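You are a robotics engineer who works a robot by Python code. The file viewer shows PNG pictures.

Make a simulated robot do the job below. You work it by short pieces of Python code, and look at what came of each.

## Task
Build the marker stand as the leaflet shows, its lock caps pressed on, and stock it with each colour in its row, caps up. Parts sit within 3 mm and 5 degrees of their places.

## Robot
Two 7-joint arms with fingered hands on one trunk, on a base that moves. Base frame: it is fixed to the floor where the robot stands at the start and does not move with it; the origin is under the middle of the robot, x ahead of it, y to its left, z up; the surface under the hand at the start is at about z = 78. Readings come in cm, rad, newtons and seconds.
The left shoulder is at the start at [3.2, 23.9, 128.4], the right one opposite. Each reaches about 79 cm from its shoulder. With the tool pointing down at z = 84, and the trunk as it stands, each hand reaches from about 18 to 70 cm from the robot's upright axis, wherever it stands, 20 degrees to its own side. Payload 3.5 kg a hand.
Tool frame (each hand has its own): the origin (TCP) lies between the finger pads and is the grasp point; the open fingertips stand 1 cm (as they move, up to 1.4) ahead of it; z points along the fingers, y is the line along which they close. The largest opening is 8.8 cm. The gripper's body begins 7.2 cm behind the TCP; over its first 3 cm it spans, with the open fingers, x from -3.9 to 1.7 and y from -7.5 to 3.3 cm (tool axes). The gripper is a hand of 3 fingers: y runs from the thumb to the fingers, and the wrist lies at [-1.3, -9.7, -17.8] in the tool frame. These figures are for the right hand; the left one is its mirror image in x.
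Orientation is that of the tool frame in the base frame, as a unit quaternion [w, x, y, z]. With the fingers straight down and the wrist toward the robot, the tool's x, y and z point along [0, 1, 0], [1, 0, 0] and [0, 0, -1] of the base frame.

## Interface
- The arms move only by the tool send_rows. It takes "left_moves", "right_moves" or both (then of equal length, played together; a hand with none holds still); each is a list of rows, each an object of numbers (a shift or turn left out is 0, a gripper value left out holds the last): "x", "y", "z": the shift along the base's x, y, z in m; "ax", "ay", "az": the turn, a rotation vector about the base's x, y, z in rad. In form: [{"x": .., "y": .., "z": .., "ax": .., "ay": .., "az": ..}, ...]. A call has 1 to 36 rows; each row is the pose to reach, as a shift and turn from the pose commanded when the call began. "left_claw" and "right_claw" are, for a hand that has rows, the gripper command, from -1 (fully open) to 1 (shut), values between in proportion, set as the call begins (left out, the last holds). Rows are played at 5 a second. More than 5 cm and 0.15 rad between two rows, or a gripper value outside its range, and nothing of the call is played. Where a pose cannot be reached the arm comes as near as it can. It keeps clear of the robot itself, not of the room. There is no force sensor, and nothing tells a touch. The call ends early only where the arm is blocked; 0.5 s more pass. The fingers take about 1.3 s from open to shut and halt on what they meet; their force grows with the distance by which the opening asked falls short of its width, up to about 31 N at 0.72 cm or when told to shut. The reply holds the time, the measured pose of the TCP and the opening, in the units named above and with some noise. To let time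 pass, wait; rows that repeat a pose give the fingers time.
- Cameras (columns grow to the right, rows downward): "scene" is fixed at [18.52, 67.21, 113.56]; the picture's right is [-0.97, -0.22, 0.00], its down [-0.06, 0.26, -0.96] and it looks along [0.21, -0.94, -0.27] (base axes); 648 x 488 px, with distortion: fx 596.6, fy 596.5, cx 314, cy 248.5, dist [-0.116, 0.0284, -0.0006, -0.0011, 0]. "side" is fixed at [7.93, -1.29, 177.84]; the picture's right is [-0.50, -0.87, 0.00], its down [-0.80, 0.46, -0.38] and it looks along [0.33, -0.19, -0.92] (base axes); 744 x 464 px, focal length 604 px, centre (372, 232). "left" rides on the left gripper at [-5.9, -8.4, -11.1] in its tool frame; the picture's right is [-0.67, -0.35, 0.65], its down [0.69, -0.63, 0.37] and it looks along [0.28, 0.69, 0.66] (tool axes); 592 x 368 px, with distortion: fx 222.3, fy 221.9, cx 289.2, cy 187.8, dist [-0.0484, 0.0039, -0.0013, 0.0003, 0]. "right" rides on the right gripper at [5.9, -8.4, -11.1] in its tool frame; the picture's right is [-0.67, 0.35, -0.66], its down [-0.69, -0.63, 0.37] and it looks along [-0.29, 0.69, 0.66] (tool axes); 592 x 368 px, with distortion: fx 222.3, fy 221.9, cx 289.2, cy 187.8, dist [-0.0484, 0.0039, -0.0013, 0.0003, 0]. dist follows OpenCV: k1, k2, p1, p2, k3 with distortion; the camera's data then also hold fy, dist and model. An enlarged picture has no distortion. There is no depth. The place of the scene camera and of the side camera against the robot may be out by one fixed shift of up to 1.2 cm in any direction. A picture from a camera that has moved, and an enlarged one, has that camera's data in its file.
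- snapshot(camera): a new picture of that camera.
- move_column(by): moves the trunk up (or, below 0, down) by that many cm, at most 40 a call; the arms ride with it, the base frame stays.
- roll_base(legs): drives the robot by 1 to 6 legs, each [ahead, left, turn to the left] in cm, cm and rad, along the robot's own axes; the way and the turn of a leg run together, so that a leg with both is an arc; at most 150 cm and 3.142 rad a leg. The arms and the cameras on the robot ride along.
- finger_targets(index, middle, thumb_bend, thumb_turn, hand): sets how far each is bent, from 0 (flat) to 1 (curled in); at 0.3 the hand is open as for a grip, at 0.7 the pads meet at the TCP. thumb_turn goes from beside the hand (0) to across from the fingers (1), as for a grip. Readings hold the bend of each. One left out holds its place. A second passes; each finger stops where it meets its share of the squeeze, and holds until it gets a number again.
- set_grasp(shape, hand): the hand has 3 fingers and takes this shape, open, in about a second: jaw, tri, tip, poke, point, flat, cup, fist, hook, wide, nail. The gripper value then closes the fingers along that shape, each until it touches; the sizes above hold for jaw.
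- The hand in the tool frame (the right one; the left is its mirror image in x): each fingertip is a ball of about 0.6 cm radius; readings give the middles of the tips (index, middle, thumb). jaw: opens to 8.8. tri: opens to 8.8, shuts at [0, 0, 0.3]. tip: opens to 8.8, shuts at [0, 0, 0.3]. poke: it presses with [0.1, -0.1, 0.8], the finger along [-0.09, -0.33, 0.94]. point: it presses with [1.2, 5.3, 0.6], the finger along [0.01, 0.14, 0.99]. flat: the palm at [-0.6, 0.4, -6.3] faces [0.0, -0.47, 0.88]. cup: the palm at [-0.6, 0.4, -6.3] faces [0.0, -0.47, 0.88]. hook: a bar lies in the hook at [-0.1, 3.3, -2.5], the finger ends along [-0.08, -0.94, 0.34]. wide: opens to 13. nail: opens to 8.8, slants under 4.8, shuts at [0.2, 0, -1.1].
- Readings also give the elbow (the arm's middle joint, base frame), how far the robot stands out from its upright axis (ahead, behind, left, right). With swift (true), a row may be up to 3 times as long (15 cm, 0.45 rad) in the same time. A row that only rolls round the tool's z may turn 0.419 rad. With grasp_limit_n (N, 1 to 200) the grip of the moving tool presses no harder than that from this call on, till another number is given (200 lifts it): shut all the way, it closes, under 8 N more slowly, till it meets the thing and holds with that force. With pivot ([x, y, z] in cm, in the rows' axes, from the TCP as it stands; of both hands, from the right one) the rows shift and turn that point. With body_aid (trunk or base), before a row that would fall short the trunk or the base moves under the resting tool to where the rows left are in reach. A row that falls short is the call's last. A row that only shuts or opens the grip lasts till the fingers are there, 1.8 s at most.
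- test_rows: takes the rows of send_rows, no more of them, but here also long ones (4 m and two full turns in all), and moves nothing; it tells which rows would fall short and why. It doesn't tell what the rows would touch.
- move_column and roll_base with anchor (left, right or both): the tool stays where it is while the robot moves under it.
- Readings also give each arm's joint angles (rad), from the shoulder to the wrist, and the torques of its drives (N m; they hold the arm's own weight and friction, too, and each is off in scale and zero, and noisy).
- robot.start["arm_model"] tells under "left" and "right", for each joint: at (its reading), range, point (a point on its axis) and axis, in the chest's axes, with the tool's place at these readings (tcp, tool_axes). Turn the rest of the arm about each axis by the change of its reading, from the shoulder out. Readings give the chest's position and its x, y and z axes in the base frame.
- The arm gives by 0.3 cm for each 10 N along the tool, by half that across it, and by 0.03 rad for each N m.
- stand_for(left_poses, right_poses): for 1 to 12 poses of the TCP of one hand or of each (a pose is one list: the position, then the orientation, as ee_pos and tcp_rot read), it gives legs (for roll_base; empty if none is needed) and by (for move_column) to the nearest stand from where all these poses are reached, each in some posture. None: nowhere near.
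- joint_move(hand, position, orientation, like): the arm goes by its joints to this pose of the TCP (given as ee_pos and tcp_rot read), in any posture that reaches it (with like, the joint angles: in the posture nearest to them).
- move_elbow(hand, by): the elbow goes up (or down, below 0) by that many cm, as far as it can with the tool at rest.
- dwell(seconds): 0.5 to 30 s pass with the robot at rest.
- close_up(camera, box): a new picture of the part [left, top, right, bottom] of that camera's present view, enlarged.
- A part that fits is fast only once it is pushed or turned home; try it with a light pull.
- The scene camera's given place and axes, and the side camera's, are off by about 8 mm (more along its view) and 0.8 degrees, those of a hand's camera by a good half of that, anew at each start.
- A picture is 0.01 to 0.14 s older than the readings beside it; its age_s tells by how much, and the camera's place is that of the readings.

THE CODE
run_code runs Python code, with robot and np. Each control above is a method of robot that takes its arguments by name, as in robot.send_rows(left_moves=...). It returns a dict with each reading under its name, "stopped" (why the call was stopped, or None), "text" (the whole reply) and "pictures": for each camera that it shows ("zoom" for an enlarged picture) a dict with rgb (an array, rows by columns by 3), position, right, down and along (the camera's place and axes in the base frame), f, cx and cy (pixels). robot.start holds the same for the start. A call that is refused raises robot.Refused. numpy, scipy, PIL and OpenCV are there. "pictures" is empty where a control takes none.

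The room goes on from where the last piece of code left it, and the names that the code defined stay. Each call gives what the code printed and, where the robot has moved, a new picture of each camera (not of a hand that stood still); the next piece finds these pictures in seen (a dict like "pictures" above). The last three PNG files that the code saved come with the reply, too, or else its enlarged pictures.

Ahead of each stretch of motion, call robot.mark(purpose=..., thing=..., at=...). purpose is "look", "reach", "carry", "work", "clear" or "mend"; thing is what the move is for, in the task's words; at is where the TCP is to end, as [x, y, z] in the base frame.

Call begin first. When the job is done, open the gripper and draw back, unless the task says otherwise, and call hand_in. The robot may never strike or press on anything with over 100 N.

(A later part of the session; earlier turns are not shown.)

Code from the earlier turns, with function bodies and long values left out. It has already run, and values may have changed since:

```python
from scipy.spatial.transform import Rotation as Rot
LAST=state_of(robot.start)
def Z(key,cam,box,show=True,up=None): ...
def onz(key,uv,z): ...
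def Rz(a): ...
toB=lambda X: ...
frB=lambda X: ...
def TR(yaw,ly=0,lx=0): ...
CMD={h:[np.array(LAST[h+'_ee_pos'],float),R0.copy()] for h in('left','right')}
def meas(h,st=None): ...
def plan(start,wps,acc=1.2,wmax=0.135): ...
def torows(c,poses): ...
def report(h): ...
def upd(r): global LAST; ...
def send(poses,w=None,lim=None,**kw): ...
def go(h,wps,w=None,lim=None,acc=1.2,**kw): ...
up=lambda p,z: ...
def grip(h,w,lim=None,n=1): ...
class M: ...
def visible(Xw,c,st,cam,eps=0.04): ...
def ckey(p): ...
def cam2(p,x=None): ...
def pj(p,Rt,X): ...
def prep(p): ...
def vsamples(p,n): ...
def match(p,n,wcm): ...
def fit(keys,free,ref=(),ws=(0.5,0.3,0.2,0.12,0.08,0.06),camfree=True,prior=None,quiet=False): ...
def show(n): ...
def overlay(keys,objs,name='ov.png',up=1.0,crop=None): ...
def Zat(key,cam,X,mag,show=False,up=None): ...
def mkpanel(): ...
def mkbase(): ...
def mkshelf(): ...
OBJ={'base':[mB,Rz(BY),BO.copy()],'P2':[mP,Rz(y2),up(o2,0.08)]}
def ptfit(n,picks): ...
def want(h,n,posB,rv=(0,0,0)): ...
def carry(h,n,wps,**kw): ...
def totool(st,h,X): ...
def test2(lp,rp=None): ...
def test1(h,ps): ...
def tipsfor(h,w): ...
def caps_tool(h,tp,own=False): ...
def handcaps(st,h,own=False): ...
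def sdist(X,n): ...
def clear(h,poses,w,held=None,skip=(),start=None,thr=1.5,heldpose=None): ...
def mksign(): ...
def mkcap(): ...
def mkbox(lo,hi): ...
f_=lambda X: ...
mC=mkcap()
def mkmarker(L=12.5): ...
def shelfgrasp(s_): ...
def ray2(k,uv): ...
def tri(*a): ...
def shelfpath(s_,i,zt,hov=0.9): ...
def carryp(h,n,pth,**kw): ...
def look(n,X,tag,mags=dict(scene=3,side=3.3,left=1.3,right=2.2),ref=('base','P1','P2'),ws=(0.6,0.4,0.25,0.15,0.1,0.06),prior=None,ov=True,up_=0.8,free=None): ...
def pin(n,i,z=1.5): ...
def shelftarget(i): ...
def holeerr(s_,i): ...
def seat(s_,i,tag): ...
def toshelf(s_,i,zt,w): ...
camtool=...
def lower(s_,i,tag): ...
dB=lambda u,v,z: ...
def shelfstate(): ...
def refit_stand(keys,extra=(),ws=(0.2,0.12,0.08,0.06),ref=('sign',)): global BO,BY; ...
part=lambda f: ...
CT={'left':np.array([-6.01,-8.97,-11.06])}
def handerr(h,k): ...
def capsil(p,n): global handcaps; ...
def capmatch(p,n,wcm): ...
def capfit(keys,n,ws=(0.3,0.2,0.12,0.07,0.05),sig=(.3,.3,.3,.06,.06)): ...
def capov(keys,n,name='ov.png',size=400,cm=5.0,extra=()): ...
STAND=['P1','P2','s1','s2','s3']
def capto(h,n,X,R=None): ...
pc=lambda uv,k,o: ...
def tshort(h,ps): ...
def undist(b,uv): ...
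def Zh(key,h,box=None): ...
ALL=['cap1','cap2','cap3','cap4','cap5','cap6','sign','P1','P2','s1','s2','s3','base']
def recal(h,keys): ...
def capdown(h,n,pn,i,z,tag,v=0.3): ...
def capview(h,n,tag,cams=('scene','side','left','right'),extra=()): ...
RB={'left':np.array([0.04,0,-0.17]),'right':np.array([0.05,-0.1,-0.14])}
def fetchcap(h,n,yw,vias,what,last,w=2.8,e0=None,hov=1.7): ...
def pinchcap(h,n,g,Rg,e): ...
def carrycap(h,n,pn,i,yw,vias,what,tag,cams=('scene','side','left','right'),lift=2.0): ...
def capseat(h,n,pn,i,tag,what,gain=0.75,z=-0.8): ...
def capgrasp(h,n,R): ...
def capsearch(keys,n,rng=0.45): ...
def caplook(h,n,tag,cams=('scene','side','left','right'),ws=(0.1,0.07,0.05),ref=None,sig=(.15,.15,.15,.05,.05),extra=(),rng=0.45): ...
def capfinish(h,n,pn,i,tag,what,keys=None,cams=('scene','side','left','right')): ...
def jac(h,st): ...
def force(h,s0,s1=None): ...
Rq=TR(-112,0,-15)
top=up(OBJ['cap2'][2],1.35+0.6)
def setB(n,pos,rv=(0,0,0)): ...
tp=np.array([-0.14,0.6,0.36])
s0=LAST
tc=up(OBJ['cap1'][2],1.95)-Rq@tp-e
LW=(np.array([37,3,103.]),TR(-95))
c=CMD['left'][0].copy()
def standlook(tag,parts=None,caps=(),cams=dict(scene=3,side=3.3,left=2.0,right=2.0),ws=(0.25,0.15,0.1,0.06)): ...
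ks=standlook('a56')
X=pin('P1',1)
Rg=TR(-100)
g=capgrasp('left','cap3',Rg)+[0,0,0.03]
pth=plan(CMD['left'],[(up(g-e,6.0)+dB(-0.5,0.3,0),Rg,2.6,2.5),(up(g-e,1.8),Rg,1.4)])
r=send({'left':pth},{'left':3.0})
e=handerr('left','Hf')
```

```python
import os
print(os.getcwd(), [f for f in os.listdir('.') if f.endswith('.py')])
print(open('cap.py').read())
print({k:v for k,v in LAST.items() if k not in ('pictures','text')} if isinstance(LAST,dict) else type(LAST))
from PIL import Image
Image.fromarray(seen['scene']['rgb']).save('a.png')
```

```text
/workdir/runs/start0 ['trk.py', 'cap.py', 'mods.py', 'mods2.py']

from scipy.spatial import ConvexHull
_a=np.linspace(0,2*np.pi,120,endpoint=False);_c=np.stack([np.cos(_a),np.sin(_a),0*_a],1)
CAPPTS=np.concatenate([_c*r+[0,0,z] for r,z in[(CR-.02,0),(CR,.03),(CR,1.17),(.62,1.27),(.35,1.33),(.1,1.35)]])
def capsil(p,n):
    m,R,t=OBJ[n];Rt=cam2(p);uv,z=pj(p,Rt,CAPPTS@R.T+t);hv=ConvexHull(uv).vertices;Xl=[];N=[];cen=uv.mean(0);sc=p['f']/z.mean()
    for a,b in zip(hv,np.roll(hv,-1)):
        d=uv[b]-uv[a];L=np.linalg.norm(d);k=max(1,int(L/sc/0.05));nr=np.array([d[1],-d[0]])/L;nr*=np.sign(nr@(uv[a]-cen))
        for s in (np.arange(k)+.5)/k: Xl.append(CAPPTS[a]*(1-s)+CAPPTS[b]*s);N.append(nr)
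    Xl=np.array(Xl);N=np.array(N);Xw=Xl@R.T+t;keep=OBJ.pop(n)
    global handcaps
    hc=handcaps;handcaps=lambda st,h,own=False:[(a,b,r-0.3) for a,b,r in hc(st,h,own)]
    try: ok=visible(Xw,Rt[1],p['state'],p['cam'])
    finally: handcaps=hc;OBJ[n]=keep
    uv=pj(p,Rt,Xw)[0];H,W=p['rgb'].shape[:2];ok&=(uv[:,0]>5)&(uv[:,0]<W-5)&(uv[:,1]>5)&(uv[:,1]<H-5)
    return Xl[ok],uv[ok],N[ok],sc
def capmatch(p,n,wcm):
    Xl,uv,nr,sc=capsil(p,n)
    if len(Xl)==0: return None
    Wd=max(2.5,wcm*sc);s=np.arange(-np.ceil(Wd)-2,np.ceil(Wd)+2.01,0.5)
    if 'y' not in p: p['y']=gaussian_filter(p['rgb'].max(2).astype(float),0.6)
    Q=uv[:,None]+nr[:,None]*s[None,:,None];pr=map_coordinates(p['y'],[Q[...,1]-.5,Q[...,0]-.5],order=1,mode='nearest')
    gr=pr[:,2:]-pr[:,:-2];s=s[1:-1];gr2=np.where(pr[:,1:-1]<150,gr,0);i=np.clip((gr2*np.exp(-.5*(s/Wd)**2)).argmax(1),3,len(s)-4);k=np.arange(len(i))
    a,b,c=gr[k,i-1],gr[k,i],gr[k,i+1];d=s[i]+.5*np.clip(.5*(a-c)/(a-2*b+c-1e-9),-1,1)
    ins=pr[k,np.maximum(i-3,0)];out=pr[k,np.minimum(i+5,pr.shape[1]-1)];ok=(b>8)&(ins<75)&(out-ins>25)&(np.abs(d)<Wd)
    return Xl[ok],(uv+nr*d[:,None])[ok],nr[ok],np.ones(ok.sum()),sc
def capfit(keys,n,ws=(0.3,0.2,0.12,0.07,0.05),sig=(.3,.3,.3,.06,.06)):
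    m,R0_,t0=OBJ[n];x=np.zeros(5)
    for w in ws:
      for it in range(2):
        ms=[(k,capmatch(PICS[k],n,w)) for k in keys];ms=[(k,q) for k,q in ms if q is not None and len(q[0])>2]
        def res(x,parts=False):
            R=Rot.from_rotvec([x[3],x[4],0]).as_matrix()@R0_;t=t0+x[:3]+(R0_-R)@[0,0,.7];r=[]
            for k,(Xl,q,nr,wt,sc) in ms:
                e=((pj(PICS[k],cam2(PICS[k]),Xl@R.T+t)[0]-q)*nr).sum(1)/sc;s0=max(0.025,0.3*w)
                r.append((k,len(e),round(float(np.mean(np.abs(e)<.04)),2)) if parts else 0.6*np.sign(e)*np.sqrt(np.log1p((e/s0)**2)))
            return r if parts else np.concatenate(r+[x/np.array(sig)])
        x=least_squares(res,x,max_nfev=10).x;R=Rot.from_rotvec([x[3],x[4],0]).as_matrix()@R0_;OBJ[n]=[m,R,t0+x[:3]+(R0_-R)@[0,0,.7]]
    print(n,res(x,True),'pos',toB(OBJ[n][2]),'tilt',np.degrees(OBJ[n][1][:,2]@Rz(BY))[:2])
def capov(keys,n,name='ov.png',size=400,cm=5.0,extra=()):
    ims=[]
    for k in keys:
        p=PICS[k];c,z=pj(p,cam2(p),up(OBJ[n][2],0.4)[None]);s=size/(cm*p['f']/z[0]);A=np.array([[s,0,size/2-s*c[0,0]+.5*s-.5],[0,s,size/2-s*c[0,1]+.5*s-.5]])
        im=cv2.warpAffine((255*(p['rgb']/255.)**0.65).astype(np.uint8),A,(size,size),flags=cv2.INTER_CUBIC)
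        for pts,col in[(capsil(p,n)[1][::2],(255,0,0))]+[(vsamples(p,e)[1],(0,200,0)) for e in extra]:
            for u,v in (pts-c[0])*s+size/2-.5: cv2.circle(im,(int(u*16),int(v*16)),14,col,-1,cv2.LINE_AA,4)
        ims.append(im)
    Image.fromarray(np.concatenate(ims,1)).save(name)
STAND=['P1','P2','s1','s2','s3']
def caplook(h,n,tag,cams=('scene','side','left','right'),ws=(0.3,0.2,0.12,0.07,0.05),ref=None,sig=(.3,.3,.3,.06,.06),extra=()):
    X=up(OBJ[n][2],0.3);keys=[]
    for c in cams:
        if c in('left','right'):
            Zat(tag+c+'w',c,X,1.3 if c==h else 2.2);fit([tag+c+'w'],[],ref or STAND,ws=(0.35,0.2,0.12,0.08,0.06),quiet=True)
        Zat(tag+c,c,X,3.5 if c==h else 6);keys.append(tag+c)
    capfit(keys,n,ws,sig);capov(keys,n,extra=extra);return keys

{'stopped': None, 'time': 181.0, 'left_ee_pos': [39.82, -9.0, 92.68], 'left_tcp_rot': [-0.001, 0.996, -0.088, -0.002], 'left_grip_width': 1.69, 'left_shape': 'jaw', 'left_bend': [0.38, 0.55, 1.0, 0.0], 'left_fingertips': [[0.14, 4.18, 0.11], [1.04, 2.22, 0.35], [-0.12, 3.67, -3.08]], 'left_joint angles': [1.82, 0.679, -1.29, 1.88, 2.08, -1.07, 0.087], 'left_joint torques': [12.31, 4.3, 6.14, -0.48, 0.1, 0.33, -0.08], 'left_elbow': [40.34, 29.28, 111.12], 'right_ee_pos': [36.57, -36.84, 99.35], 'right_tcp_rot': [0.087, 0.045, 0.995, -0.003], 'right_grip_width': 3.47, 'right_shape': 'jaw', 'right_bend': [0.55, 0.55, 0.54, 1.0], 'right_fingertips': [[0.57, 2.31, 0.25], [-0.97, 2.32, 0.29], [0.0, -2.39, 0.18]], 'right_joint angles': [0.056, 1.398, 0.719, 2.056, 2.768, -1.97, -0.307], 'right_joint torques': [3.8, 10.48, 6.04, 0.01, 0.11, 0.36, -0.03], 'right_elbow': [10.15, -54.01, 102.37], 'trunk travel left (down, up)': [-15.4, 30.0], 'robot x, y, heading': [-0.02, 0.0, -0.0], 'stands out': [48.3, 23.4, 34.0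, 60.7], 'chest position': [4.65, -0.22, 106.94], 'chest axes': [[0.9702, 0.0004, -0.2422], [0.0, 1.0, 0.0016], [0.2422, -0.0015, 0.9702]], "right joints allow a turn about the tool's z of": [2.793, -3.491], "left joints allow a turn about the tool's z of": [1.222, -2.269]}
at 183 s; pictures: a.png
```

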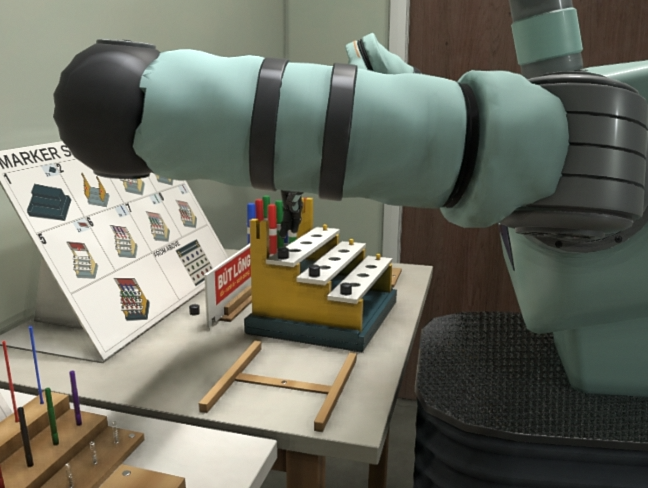

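```python
import inspect
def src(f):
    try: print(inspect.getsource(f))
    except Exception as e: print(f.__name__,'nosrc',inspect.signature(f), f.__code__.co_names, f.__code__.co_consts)
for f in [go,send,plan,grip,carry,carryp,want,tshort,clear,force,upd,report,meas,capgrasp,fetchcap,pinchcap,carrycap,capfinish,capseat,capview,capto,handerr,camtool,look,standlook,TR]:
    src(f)
Image.fromarray(seen['left']['rgb']).save('a.png')
```

```text
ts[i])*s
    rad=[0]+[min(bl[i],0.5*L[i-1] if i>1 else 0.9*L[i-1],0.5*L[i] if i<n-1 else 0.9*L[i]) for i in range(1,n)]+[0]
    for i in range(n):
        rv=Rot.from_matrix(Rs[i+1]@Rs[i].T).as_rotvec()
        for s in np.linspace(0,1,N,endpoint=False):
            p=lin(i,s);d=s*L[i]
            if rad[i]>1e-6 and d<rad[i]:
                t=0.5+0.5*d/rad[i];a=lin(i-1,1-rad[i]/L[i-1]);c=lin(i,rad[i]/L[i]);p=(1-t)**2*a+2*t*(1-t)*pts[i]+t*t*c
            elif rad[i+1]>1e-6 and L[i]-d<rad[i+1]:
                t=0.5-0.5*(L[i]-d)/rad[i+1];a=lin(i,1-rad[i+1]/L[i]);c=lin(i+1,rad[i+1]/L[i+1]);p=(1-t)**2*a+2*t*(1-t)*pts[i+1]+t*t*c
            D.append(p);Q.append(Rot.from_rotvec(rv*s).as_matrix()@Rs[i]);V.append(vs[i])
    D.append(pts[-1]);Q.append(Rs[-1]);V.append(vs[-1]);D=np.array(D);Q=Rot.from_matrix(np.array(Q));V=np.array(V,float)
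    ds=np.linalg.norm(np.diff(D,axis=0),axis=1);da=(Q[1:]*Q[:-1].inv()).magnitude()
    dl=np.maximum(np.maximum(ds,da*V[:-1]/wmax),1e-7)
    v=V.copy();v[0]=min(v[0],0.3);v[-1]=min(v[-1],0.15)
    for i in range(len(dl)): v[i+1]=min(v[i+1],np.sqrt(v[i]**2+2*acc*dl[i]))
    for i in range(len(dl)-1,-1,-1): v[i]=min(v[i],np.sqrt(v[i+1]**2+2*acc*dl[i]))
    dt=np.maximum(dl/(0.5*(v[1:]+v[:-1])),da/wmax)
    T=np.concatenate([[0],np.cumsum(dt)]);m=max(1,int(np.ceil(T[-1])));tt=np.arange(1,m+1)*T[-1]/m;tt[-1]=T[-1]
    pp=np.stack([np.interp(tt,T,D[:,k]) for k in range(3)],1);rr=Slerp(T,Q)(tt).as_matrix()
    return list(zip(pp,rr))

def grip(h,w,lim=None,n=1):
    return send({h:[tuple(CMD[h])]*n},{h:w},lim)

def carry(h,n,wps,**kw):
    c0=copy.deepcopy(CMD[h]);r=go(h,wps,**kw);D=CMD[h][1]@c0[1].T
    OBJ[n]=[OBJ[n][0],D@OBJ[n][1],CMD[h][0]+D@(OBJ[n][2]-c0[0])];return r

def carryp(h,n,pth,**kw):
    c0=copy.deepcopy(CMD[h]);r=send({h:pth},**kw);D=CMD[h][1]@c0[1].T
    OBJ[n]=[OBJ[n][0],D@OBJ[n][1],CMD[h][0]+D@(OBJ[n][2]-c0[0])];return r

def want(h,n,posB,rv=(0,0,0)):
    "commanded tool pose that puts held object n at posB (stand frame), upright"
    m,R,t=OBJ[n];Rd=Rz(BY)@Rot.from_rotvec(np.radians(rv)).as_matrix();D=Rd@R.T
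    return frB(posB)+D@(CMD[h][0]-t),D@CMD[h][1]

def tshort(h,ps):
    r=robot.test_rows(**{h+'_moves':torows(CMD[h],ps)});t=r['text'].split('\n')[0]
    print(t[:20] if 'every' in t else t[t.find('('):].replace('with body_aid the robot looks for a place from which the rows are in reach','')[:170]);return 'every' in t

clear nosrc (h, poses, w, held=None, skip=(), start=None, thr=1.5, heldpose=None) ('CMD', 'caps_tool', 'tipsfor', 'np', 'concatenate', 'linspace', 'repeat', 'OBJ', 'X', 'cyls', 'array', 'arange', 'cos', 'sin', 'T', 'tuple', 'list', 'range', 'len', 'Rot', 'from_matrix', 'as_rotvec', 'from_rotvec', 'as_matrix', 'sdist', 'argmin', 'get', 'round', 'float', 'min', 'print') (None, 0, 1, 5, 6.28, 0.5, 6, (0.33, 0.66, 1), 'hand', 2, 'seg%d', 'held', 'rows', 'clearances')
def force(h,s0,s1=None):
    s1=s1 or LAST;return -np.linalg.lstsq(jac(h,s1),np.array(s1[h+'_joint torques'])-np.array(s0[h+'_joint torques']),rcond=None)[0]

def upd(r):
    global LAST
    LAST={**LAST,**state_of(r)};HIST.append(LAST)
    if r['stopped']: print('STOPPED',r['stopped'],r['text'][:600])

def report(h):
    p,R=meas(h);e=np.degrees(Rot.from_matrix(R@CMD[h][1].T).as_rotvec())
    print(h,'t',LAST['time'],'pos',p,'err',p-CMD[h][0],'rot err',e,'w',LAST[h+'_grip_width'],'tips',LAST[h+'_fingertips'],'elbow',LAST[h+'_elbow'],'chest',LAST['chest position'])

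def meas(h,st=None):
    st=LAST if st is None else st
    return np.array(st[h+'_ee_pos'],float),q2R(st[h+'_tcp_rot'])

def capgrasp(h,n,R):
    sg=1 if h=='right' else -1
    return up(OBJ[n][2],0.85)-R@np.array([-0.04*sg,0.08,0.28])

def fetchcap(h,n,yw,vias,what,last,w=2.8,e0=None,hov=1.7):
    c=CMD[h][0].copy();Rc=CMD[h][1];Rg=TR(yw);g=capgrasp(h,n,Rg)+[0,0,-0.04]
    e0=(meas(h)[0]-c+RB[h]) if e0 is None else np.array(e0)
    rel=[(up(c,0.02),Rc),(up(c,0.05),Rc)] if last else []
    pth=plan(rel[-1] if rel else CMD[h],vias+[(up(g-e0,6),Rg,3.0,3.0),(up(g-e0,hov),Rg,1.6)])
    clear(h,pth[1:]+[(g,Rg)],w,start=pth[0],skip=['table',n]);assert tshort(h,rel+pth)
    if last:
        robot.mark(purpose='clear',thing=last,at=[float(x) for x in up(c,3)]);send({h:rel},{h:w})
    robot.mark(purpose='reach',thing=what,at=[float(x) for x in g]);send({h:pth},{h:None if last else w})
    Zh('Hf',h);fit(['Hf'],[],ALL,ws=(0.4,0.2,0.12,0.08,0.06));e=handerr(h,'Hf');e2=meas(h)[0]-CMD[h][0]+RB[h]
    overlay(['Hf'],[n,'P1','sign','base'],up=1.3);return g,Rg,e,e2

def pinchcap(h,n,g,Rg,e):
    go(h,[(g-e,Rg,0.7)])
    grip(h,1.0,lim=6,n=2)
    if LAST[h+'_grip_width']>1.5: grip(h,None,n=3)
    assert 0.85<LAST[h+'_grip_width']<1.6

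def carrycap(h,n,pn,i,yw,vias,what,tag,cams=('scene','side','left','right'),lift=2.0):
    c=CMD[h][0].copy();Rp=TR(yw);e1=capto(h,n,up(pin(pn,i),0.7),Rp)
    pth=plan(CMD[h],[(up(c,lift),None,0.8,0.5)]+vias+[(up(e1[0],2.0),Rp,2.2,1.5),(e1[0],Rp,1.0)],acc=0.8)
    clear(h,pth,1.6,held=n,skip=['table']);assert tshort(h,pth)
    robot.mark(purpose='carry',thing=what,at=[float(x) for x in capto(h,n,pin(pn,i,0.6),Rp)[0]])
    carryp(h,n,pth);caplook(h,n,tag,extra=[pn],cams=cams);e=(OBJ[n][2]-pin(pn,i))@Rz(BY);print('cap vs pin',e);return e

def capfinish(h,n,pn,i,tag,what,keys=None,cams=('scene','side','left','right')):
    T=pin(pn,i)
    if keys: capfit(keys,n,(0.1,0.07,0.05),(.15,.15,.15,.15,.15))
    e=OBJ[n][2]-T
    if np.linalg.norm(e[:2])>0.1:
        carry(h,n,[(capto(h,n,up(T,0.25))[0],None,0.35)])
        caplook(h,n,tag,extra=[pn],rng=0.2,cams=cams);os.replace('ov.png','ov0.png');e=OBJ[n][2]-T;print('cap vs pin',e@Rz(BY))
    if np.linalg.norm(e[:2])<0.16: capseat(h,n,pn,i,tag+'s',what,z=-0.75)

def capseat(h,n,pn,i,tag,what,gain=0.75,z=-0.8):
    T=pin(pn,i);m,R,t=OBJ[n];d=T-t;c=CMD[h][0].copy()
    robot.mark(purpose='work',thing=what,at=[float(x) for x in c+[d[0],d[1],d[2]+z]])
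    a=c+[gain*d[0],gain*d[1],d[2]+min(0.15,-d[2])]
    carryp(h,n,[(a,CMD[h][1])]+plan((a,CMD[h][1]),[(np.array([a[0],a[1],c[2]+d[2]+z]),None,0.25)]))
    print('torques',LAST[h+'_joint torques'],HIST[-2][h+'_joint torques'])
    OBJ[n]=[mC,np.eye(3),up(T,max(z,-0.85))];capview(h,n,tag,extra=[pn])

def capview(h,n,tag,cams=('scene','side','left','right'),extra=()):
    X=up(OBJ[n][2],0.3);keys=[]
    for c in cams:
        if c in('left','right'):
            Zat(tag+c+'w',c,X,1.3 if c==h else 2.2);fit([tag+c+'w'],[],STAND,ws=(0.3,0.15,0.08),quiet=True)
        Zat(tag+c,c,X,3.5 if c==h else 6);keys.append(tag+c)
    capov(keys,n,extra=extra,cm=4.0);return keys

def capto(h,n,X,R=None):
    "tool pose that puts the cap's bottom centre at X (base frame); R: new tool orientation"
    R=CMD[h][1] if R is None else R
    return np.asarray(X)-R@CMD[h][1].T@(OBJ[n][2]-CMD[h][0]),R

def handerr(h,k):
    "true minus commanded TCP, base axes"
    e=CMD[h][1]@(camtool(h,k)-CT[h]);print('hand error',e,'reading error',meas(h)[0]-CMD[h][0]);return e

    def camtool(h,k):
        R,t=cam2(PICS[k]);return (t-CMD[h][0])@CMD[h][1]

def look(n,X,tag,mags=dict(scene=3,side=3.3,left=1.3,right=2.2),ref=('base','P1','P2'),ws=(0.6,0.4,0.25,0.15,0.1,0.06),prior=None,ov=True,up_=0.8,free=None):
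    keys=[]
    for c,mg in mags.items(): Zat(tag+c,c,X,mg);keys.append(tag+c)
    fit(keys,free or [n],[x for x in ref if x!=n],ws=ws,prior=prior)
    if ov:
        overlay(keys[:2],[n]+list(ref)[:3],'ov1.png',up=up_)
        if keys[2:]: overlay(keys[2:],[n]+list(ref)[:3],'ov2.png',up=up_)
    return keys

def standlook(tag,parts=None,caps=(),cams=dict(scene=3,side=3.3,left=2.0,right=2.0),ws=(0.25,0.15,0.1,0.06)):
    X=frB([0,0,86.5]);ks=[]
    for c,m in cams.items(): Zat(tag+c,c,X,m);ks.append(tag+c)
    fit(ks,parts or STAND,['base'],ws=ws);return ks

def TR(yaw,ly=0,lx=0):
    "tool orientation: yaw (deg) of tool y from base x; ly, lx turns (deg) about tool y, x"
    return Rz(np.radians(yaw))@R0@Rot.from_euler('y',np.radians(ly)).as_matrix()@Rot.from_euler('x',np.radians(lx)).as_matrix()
at 183 s; pictures: a.png
```

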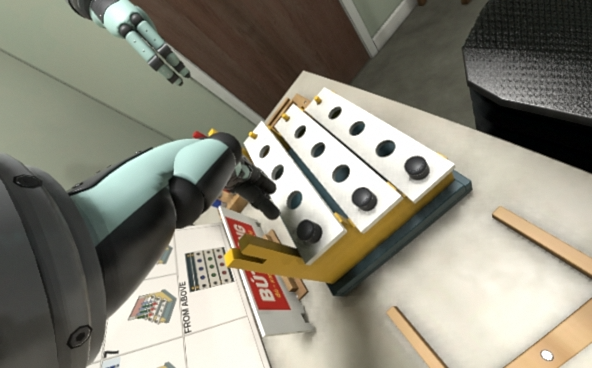

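```python
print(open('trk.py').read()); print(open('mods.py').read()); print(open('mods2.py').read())
Image.fromarray(seen['side']['rgb']).save('a.png')
```

```text
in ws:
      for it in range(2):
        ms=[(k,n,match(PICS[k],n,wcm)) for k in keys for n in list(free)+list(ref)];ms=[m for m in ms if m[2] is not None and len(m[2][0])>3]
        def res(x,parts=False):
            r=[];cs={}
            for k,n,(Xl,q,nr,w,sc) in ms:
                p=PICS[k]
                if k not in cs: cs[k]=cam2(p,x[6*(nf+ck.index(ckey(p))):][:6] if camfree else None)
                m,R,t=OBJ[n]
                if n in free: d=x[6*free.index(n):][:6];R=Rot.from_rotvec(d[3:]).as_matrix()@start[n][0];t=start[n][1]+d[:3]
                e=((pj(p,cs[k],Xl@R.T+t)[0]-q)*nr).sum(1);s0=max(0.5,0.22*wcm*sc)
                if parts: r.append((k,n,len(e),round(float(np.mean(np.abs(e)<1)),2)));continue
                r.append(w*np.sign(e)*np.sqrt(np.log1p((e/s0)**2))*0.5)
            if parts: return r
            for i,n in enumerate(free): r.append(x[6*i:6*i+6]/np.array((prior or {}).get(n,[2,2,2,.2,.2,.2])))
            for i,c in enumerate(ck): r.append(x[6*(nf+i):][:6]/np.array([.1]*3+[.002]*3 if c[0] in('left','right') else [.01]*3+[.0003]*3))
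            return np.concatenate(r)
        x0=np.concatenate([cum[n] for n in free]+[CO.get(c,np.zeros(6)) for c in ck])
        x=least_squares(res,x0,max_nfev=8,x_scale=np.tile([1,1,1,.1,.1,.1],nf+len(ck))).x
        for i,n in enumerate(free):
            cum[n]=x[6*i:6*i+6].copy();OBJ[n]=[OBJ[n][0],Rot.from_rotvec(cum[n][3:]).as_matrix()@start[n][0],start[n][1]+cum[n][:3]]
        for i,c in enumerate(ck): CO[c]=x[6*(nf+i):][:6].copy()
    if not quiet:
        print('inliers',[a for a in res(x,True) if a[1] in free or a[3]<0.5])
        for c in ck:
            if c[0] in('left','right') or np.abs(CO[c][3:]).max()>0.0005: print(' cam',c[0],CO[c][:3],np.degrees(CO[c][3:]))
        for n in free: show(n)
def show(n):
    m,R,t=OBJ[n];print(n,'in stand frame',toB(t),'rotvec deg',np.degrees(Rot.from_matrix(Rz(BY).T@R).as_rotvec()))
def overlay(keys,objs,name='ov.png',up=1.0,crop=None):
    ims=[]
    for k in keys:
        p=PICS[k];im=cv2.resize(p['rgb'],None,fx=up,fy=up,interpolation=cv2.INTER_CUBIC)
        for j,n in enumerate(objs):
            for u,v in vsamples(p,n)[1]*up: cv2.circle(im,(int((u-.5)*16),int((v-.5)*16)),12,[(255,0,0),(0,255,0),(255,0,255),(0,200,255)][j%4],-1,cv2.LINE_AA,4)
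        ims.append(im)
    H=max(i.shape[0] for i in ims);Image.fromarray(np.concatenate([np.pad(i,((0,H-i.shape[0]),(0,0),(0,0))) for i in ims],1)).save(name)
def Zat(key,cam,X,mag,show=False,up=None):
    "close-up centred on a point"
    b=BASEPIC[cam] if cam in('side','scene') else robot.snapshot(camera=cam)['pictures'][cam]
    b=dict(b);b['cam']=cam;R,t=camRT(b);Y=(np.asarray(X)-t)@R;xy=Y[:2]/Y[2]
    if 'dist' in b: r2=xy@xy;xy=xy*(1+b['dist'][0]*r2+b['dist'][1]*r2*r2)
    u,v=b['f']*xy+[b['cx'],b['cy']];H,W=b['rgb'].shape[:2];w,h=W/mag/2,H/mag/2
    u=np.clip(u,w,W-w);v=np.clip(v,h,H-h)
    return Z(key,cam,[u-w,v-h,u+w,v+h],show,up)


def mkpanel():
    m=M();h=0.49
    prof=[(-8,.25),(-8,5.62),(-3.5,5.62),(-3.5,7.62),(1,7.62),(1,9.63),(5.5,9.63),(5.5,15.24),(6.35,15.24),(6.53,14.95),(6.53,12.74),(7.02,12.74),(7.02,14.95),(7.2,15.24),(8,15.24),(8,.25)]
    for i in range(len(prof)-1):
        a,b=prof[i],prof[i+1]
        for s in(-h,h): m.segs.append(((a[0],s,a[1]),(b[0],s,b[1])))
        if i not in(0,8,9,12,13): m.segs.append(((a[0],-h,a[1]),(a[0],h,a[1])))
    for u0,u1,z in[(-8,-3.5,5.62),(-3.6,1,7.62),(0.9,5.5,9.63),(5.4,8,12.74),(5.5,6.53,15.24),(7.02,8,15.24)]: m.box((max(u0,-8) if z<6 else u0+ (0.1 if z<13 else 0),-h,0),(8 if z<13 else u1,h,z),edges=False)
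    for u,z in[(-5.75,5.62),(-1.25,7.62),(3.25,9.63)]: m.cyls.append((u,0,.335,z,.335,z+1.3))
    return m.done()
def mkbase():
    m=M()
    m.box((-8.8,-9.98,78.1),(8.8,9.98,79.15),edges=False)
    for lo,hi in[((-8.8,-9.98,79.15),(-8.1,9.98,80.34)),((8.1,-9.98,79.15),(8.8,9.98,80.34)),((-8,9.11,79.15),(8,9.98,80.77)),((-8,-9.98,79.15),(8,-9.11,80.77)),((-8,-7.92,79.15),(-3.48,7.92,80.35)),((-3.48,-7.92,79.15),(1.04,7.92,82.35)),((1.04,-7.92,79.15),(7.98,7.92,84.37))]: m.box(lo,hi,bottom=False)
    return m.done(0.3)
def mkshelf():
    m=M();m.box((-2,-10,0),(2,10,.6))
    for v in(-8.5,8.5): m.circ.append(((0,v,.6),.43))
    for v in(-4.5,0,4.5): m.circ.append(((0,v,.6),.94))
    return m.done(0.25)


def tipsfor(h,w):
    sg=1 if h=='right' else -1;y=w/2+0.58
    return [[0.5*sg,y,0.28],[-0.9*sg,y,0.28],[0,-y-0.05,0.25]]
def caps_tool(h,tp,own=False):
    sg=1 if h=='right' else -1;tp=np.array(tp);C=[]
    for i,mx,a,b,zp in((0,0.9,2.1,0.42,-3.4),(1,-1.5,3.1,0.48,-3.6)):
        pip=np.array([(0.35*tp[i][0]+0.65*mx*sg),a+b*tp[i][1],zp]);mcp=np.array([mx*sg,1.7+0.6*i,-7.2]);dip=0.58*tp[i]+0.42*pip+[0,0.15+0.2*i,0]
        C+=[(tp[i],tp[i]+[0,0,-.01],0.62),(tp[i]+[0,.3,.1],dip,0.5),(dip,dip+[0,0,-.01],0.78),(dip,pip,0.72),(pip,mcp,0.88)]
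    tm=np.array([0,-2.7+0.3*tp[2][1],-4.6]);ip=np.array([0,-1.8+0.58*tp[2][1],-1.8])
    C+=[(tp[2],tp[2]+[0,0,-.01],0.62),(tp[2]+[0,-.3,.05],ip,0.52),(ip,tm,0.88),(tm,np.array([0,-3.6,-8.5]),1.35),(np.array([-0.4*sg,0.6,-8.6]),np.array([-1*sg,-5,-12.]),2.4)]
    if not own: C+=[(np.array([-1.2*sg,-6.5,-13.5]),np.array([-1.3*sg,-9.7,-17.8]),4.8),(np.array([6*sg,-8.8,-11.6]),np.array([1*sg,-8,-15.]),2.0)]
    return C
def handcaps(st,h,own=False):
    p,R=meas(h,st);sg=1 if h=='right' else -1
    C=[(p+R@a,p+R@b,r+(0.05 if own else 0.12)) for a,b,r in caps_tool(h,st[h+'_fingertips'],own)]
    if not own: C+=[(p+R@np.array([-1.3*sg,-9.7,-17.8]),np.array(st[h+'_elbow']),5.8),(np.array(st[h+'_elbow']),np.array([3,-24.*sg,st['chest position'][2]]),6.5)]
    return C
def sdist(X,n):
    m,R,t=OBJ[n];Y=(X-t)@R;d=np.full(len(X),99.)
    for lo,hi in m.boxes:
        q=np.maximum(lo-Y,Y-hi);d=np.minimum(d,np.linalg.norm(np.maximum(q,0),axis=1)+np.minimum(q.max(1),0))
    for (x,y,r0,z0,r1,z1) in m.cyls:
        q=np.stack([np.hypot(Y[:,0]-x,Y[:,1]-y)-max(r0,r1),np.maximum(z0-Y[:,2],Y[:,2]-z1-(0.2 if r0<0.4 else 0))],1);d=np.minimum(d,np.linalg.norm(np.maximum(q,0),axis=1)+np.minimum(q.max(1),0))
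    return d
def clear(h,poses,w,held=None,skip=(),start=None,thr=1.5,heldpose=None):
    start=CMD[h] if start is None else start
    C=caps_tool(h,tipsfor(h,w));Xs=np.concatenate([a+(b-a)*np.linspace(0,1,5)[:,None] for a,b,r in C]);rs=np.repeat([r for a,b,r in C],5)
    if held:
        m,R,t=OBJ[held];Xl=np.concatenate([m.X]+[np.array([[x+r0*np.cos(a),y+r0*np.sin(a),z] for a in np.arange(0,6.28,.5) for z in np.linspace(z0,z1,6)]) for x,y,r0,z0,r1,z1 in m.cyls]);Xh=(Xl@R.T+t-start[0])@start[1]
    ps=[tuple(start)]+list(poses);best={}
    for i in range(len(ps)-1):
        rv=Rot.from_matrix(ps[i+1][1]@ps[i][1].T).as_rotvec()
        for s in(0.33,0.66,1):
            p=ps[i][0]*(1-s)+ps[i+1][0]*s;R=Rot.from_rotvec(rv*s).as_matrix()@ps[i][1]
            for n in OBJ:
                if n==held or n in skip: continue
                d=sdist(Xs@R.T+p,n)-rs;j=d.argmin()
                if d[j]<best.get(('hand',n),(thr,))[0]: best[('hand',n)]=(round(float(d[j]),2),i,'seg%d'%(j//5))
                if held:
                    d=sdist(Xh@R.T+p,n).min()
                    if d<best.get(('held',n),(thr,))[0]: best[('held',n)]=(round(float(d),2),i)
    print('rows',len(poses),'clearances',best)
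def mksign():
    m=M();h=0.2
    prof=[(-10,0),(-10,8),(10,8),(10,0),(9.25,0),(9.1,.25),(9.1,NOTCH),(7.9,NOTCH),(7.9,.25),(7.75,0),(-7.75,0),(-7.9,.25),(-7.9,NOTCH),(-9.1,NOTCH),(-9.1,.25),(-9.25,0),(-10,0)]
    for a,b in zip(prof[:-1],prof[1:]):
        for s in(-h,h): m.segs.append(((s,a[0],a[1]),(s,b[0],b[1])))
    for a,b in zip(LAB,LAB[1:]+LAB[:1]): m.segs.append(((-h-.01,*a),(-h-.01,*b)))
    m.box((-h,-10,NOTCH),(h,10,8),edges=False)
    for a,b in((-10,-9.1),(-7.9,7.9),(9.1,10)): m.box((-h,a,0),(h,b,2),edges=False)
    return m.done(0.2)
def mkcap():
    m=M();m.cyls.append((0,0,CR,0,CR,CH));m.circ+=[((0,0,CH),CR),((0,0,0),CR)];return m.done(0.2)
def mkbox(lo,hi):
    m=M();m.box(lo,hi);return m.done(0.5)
at 183 s; pictures: a.png
```

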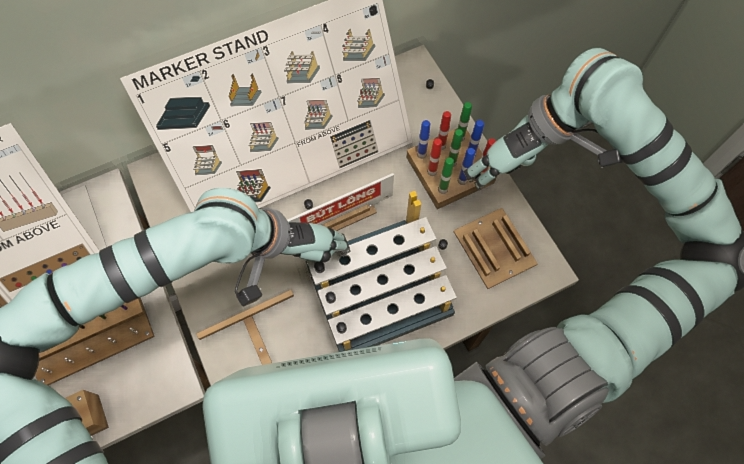

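```python
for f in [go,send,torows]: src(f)
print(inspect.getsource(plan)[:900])
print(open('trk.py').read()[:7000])
print(CMD, RB, CT)
Image.fromarray(seen['right']['rgb']).save('a.png')
```

```text
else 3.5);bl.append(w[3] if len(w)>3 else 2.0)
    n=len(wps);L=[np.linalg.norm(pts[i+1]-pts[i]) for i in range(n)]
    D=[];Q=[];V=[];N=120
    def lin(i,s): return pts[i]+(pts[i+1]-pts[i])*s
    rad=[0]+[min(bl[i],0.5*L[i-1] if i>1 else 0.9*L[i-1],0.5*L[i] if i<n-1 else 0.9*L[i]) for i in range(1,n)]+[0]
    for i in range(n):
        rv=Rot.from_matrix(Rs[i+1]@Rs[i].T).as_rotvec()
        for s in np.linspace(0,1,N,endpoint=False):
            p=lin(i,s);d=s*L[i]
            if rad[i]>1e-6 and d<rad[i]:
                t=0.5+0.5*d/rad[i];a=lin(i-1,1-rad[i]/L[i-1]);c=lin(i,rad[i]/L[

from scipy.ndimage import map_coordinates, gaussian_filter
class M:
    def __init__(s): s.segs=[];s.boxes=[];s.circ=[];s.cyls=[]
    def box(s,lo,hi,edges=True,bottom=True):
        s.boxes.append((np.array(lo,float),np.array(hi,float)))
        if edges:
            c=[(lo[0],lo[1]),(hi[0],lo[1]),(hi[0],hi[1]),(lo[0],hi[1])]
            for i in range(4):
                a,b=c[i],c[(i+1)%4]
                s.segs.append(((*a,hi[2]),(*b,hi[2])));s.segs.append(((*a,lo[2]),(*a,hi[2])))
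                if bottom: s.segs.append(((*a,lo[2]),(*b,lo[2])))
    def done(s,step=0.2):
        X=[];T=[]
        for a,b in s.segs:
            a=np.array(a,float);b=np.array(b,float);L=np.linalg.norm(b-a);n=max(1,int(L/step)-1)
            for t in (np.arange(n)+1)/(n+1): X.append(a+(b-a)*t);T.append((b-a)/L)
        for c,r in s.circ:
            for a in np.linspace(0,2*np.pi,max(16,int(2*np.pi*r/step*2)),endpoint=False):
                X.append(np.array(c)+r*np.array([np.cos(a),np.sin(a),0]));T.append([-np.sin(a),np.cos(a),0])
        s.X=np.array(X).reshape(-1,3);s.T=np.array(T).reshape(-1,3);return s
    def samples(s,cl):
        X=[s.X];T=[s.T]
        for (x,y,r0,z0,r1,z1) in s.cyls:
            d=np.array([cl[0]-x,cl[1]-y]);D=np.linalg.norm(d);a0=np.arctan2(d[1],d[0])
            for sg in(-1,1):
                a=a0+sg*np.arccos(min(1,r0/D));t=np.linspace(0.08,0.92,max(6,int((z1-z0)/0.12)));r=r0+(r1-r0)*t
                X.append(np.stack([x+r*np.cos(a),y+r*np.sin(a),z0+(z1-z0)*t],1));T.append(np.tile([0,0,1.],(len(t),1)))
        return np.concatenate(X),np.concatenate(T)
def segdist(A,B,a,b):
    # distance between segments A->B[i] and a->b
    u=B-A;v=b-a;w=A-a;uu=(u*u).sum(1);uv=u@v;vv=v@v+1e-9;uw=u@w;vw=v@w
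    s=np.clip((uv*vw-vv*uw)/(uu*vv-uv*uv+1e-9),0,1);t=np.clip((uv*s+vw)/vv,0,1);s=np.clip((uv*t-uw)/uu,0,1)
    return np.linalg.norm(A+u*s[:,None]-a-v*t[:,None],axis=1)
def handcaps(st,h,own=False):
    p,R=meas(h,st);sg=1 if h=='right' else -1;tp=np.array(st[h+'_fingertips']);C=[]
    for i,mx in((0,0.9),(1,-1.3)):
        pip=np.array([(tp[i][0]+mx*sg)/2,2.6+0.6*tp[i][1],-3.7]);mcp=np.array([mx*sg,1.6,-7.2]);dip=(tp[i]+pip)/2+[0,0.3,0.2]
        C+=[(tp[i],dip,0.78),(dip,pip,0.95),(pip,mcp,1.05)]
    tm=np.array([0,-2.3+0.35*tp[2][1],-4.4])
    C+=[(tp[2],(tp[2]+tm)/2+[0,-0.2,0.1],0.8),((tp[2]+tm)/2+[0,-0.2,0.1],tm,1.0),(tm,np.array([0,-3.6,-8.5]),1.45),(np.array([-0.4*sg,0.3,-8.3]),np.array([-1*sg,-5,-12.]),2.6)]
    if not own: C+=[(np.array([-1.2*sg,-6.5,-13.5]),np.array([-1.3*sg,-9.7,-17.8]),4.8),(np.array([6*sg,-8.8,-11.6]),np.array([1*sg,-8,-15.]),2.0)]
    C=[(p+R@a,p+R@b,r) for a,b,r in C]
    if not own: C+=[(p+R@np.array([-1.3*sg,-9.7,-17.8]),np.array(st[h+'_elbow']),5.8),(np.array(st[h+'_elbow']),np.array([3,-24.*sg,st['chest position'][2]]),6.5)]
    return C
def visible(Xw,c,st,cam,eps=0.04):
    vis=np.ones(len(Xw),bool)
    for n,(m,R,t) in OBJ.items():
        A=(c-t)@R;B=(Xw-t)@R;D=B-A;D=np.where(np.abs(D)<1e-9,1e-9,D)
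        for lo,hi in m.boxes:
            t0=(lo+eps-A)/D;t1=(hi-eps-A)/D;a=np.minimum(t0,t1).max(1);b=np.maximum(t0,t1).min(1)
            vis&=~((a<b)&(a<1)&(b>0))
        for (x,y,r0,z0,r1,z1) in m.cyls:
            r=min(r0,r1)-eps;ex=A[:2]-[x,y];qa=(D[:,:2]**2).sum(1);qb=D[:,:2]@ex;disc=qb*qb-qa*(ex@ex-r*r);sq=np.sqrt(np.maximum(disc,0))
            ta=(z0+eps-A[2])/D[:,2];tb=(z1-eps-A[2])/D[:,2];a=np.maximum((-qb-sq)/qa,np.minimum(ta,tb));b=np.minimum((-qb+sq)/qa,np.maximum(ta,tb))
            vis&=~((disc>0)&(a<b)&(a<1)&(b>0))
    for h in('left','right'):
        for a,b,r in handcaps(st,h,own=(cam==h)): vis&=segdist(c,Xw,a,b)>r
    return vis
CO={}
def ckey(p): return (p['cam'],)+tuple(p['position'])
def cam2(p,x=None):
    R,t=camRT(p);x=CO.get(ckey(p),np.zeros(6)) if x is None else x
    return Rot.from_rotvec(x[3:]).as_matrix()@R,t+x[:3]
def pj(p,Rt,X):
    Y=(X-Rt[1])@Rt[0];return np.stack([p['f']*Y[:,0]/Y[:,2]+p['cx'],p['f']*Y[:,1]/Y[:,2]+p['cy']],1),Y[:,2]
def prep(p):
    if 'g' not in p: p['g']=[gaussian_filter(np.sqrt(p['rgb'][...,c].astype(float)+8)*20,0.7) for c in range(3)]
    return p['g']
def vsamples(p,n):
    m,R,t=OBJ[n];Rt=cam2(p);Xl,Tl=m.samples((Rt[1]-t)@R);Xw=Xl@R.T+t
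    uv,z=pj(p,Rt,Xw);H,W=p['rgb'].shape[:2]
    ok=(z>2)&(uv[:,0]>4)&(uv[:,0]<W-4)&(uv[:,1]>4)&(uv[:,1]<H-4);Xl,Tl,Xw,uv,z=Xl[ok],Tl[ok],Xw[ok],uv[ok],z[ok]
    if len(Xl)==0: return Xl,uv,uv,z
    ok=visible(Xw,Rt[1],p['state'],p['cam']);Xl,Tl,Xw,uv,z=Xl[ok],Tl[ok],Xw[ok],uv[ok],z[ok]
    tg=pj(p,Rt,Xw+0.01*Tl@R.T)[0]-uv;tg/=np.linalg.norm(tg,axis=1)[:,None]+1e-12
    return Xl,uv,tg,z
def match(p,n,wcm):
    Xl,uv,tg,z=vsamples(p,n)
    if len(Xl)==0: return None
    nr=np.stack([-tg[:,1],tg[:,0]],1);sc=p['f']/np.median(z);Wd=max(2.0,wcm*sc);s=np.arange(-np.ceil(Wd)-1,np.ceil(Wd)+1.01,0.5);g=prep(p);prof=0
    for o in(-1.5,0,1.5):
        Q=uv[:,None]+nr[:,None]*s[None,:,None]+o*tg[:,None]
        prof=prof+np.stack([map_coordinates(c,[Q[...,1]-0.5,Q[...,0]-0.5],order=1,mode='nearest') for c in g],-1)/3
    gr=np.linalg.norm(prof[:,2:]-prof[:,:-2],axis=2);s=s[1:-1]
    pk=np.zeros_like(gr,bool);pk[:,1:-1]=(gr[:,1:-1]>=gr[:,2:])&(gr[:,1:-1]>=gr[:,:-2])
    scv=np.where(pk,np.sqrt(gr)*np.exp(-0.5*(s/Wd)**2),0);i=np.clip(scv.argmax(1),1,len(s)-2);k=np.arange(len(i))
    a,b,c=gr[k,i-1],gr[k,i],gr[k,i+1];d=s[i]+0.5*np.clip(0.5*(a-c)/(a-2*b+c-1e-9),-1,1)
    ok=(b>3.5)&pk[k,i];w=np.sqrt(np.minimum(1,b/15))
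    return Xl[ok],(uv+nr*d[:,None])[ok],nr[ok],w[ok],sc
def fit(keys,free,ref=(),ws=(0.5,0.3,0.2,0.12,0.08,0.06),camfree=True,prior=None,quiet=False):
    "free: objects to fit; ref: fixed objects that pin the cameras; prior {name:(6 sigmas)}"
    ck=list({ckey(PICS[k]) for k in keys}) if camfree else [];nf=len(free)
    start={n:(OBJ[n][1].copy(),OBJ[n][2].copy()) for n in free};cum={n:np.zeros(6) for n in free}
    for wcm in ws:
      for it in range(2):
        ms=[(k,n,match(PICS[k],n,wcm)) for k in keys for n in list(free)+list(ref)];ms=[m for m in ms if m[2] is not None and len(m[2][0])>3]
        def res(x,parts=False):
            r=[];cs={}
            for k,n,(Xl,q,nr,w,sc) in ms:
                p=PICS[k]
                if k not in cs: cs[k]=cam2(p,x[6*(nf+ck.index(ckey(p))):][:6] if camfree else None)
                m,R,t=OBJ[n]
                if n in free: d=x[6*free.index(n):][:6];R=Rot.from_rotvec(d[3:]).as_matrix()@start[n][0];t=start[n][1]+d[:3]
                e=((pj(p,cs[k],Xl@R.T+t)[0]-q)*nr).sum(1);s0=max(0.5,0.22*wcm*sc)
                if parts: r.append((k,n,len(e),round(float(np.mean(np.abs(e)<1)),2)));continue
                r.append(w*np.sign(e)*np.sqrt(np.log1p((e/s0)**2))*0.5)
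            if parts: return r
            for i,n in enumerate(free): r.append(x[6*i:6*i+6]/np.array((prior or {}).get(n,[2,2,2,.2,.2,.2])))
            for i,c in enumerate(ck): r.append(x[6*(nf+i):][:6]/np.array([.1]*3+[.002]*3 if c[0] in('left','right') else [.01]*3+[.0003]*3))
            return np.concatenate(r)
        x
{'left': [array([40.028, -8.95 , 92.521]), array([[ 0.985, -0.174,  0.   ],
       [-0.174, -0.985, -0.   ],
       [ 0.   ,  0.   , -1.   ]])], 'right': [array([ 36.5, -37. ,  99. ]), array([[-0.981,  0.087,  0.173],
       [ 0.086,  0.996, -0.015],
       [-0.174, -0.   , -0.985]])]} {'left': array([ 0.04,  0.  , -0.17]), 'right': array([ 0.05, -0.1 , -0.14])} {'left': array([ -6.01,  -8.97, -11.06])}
at 183 s; pictures: a.png
```

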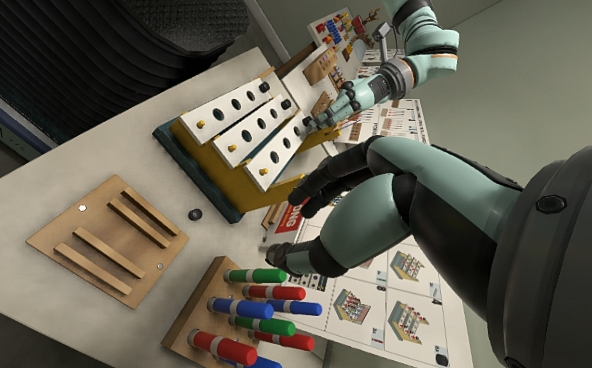

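```python
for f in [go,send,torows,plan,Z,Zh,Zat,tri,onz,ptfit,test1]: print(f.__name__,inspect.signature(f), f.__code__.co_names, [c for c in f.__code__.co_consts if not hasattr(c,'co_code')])
for n in OBJ: print(n, OBJ[n][2], toB(OBJ[n][2]))
Zat('t1','scene',pin('P1',1),6,show=True)
Zat('t2','left',pin('P1',1),4,show=True)
```

```text
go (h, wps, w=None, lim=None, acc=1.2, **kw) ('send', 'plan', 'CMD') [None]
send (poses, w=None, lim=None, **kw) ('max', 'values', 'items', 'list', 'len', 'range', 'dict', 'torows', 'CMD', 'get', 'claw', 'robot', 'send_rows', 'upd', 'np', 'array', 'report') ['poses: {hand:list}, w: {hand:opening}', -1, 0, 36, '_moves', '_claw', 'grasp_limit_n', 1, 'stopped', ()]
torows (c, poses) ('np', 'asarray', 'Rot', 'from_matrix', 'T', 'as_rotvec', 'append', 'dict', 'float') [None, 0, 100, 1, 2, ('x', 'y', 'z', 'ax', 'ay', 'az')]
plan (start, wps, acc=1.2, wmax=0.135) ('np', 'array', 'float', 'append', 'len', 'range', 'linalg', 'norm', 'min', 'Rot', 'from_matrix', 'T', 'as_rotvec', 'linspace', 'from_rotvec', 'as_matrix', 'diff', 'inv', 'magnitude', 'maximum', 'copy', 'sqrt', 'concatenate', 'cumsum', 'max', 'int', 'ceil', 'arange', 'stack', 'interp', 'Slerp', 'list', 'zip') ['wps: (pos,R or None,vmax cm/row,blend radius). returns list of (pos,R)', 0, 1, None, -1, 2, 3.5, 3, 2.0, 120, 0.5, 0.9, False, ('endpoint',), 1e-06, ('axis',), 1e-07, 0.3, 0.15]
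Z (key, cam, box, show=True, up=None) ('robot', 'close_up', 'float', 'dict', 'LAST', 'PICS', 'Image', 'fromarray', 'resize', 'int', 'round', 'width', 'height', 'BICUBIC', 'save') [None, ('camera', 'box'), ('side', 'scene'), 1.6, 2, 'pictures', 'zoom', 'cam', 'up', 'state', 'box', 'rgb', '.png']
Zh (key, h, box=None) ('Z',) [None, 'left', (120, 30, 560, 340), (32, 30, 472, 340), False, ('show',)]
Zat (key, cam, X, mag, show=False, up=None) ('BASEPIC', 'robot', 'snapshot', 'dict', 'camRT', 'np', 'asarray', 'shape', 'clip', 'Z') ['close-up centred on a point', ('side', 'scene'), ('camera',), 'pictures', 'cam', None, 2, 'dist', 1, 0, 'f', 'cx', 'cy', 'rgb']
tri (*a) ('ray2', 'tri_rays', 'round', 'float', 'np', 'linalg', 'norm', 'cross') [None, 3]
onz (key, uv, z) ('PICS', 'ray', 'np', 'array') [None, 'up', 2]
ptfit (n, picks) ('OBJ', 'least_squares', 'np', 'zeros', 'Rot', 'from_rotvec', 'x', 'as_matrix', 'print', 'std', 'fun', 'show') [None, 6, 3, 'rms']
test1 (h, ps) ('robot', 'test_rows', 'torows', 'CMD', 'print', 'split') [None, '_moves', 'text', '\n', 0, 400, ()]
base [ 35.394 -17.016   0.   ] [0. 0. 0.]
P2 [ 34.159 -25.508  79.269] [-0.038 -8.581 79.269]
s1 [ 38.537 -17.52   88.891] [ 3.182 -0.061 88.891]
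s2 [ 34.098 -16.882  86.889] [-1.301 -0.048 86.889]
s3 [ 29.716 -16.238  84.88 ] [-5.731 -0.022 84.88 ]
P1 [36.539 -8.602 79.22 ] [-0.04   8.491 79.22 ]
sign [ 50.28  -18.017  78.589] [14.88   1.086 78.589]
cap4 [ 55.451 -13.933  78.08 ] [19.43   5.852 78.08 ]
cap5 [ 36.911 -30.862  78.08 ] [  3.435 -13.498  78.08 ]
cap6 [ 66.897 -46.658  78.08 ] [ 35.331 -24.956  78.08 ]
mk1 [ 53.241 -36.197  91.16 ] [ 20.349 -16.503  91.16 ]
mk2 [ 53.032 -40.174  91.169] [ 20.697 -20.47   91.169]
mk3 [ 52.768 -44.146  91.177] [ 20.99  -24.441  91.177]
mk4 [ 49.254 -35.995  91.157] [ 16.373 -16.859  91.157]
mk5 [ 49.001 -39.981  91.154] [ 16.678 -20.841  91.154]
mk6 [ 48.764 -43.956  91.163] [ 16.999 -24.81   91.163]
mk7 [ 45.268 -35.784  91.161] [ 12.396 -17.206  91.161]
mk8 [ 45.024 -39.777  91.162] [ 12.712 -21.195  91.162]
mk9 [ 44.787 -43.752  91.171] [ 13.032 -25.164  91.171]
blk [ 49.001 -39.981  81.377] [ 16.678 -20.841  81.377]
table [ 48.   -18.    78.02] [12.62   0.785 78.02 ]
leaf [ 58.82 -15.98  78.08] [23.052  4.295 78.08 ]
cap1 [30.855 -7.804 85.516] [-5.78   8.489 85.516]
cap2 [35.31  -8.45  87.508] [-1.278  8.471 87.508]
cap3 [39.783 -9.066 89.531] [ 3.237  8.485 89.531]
at 186 s; pictures: t1.png, t2.png
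```

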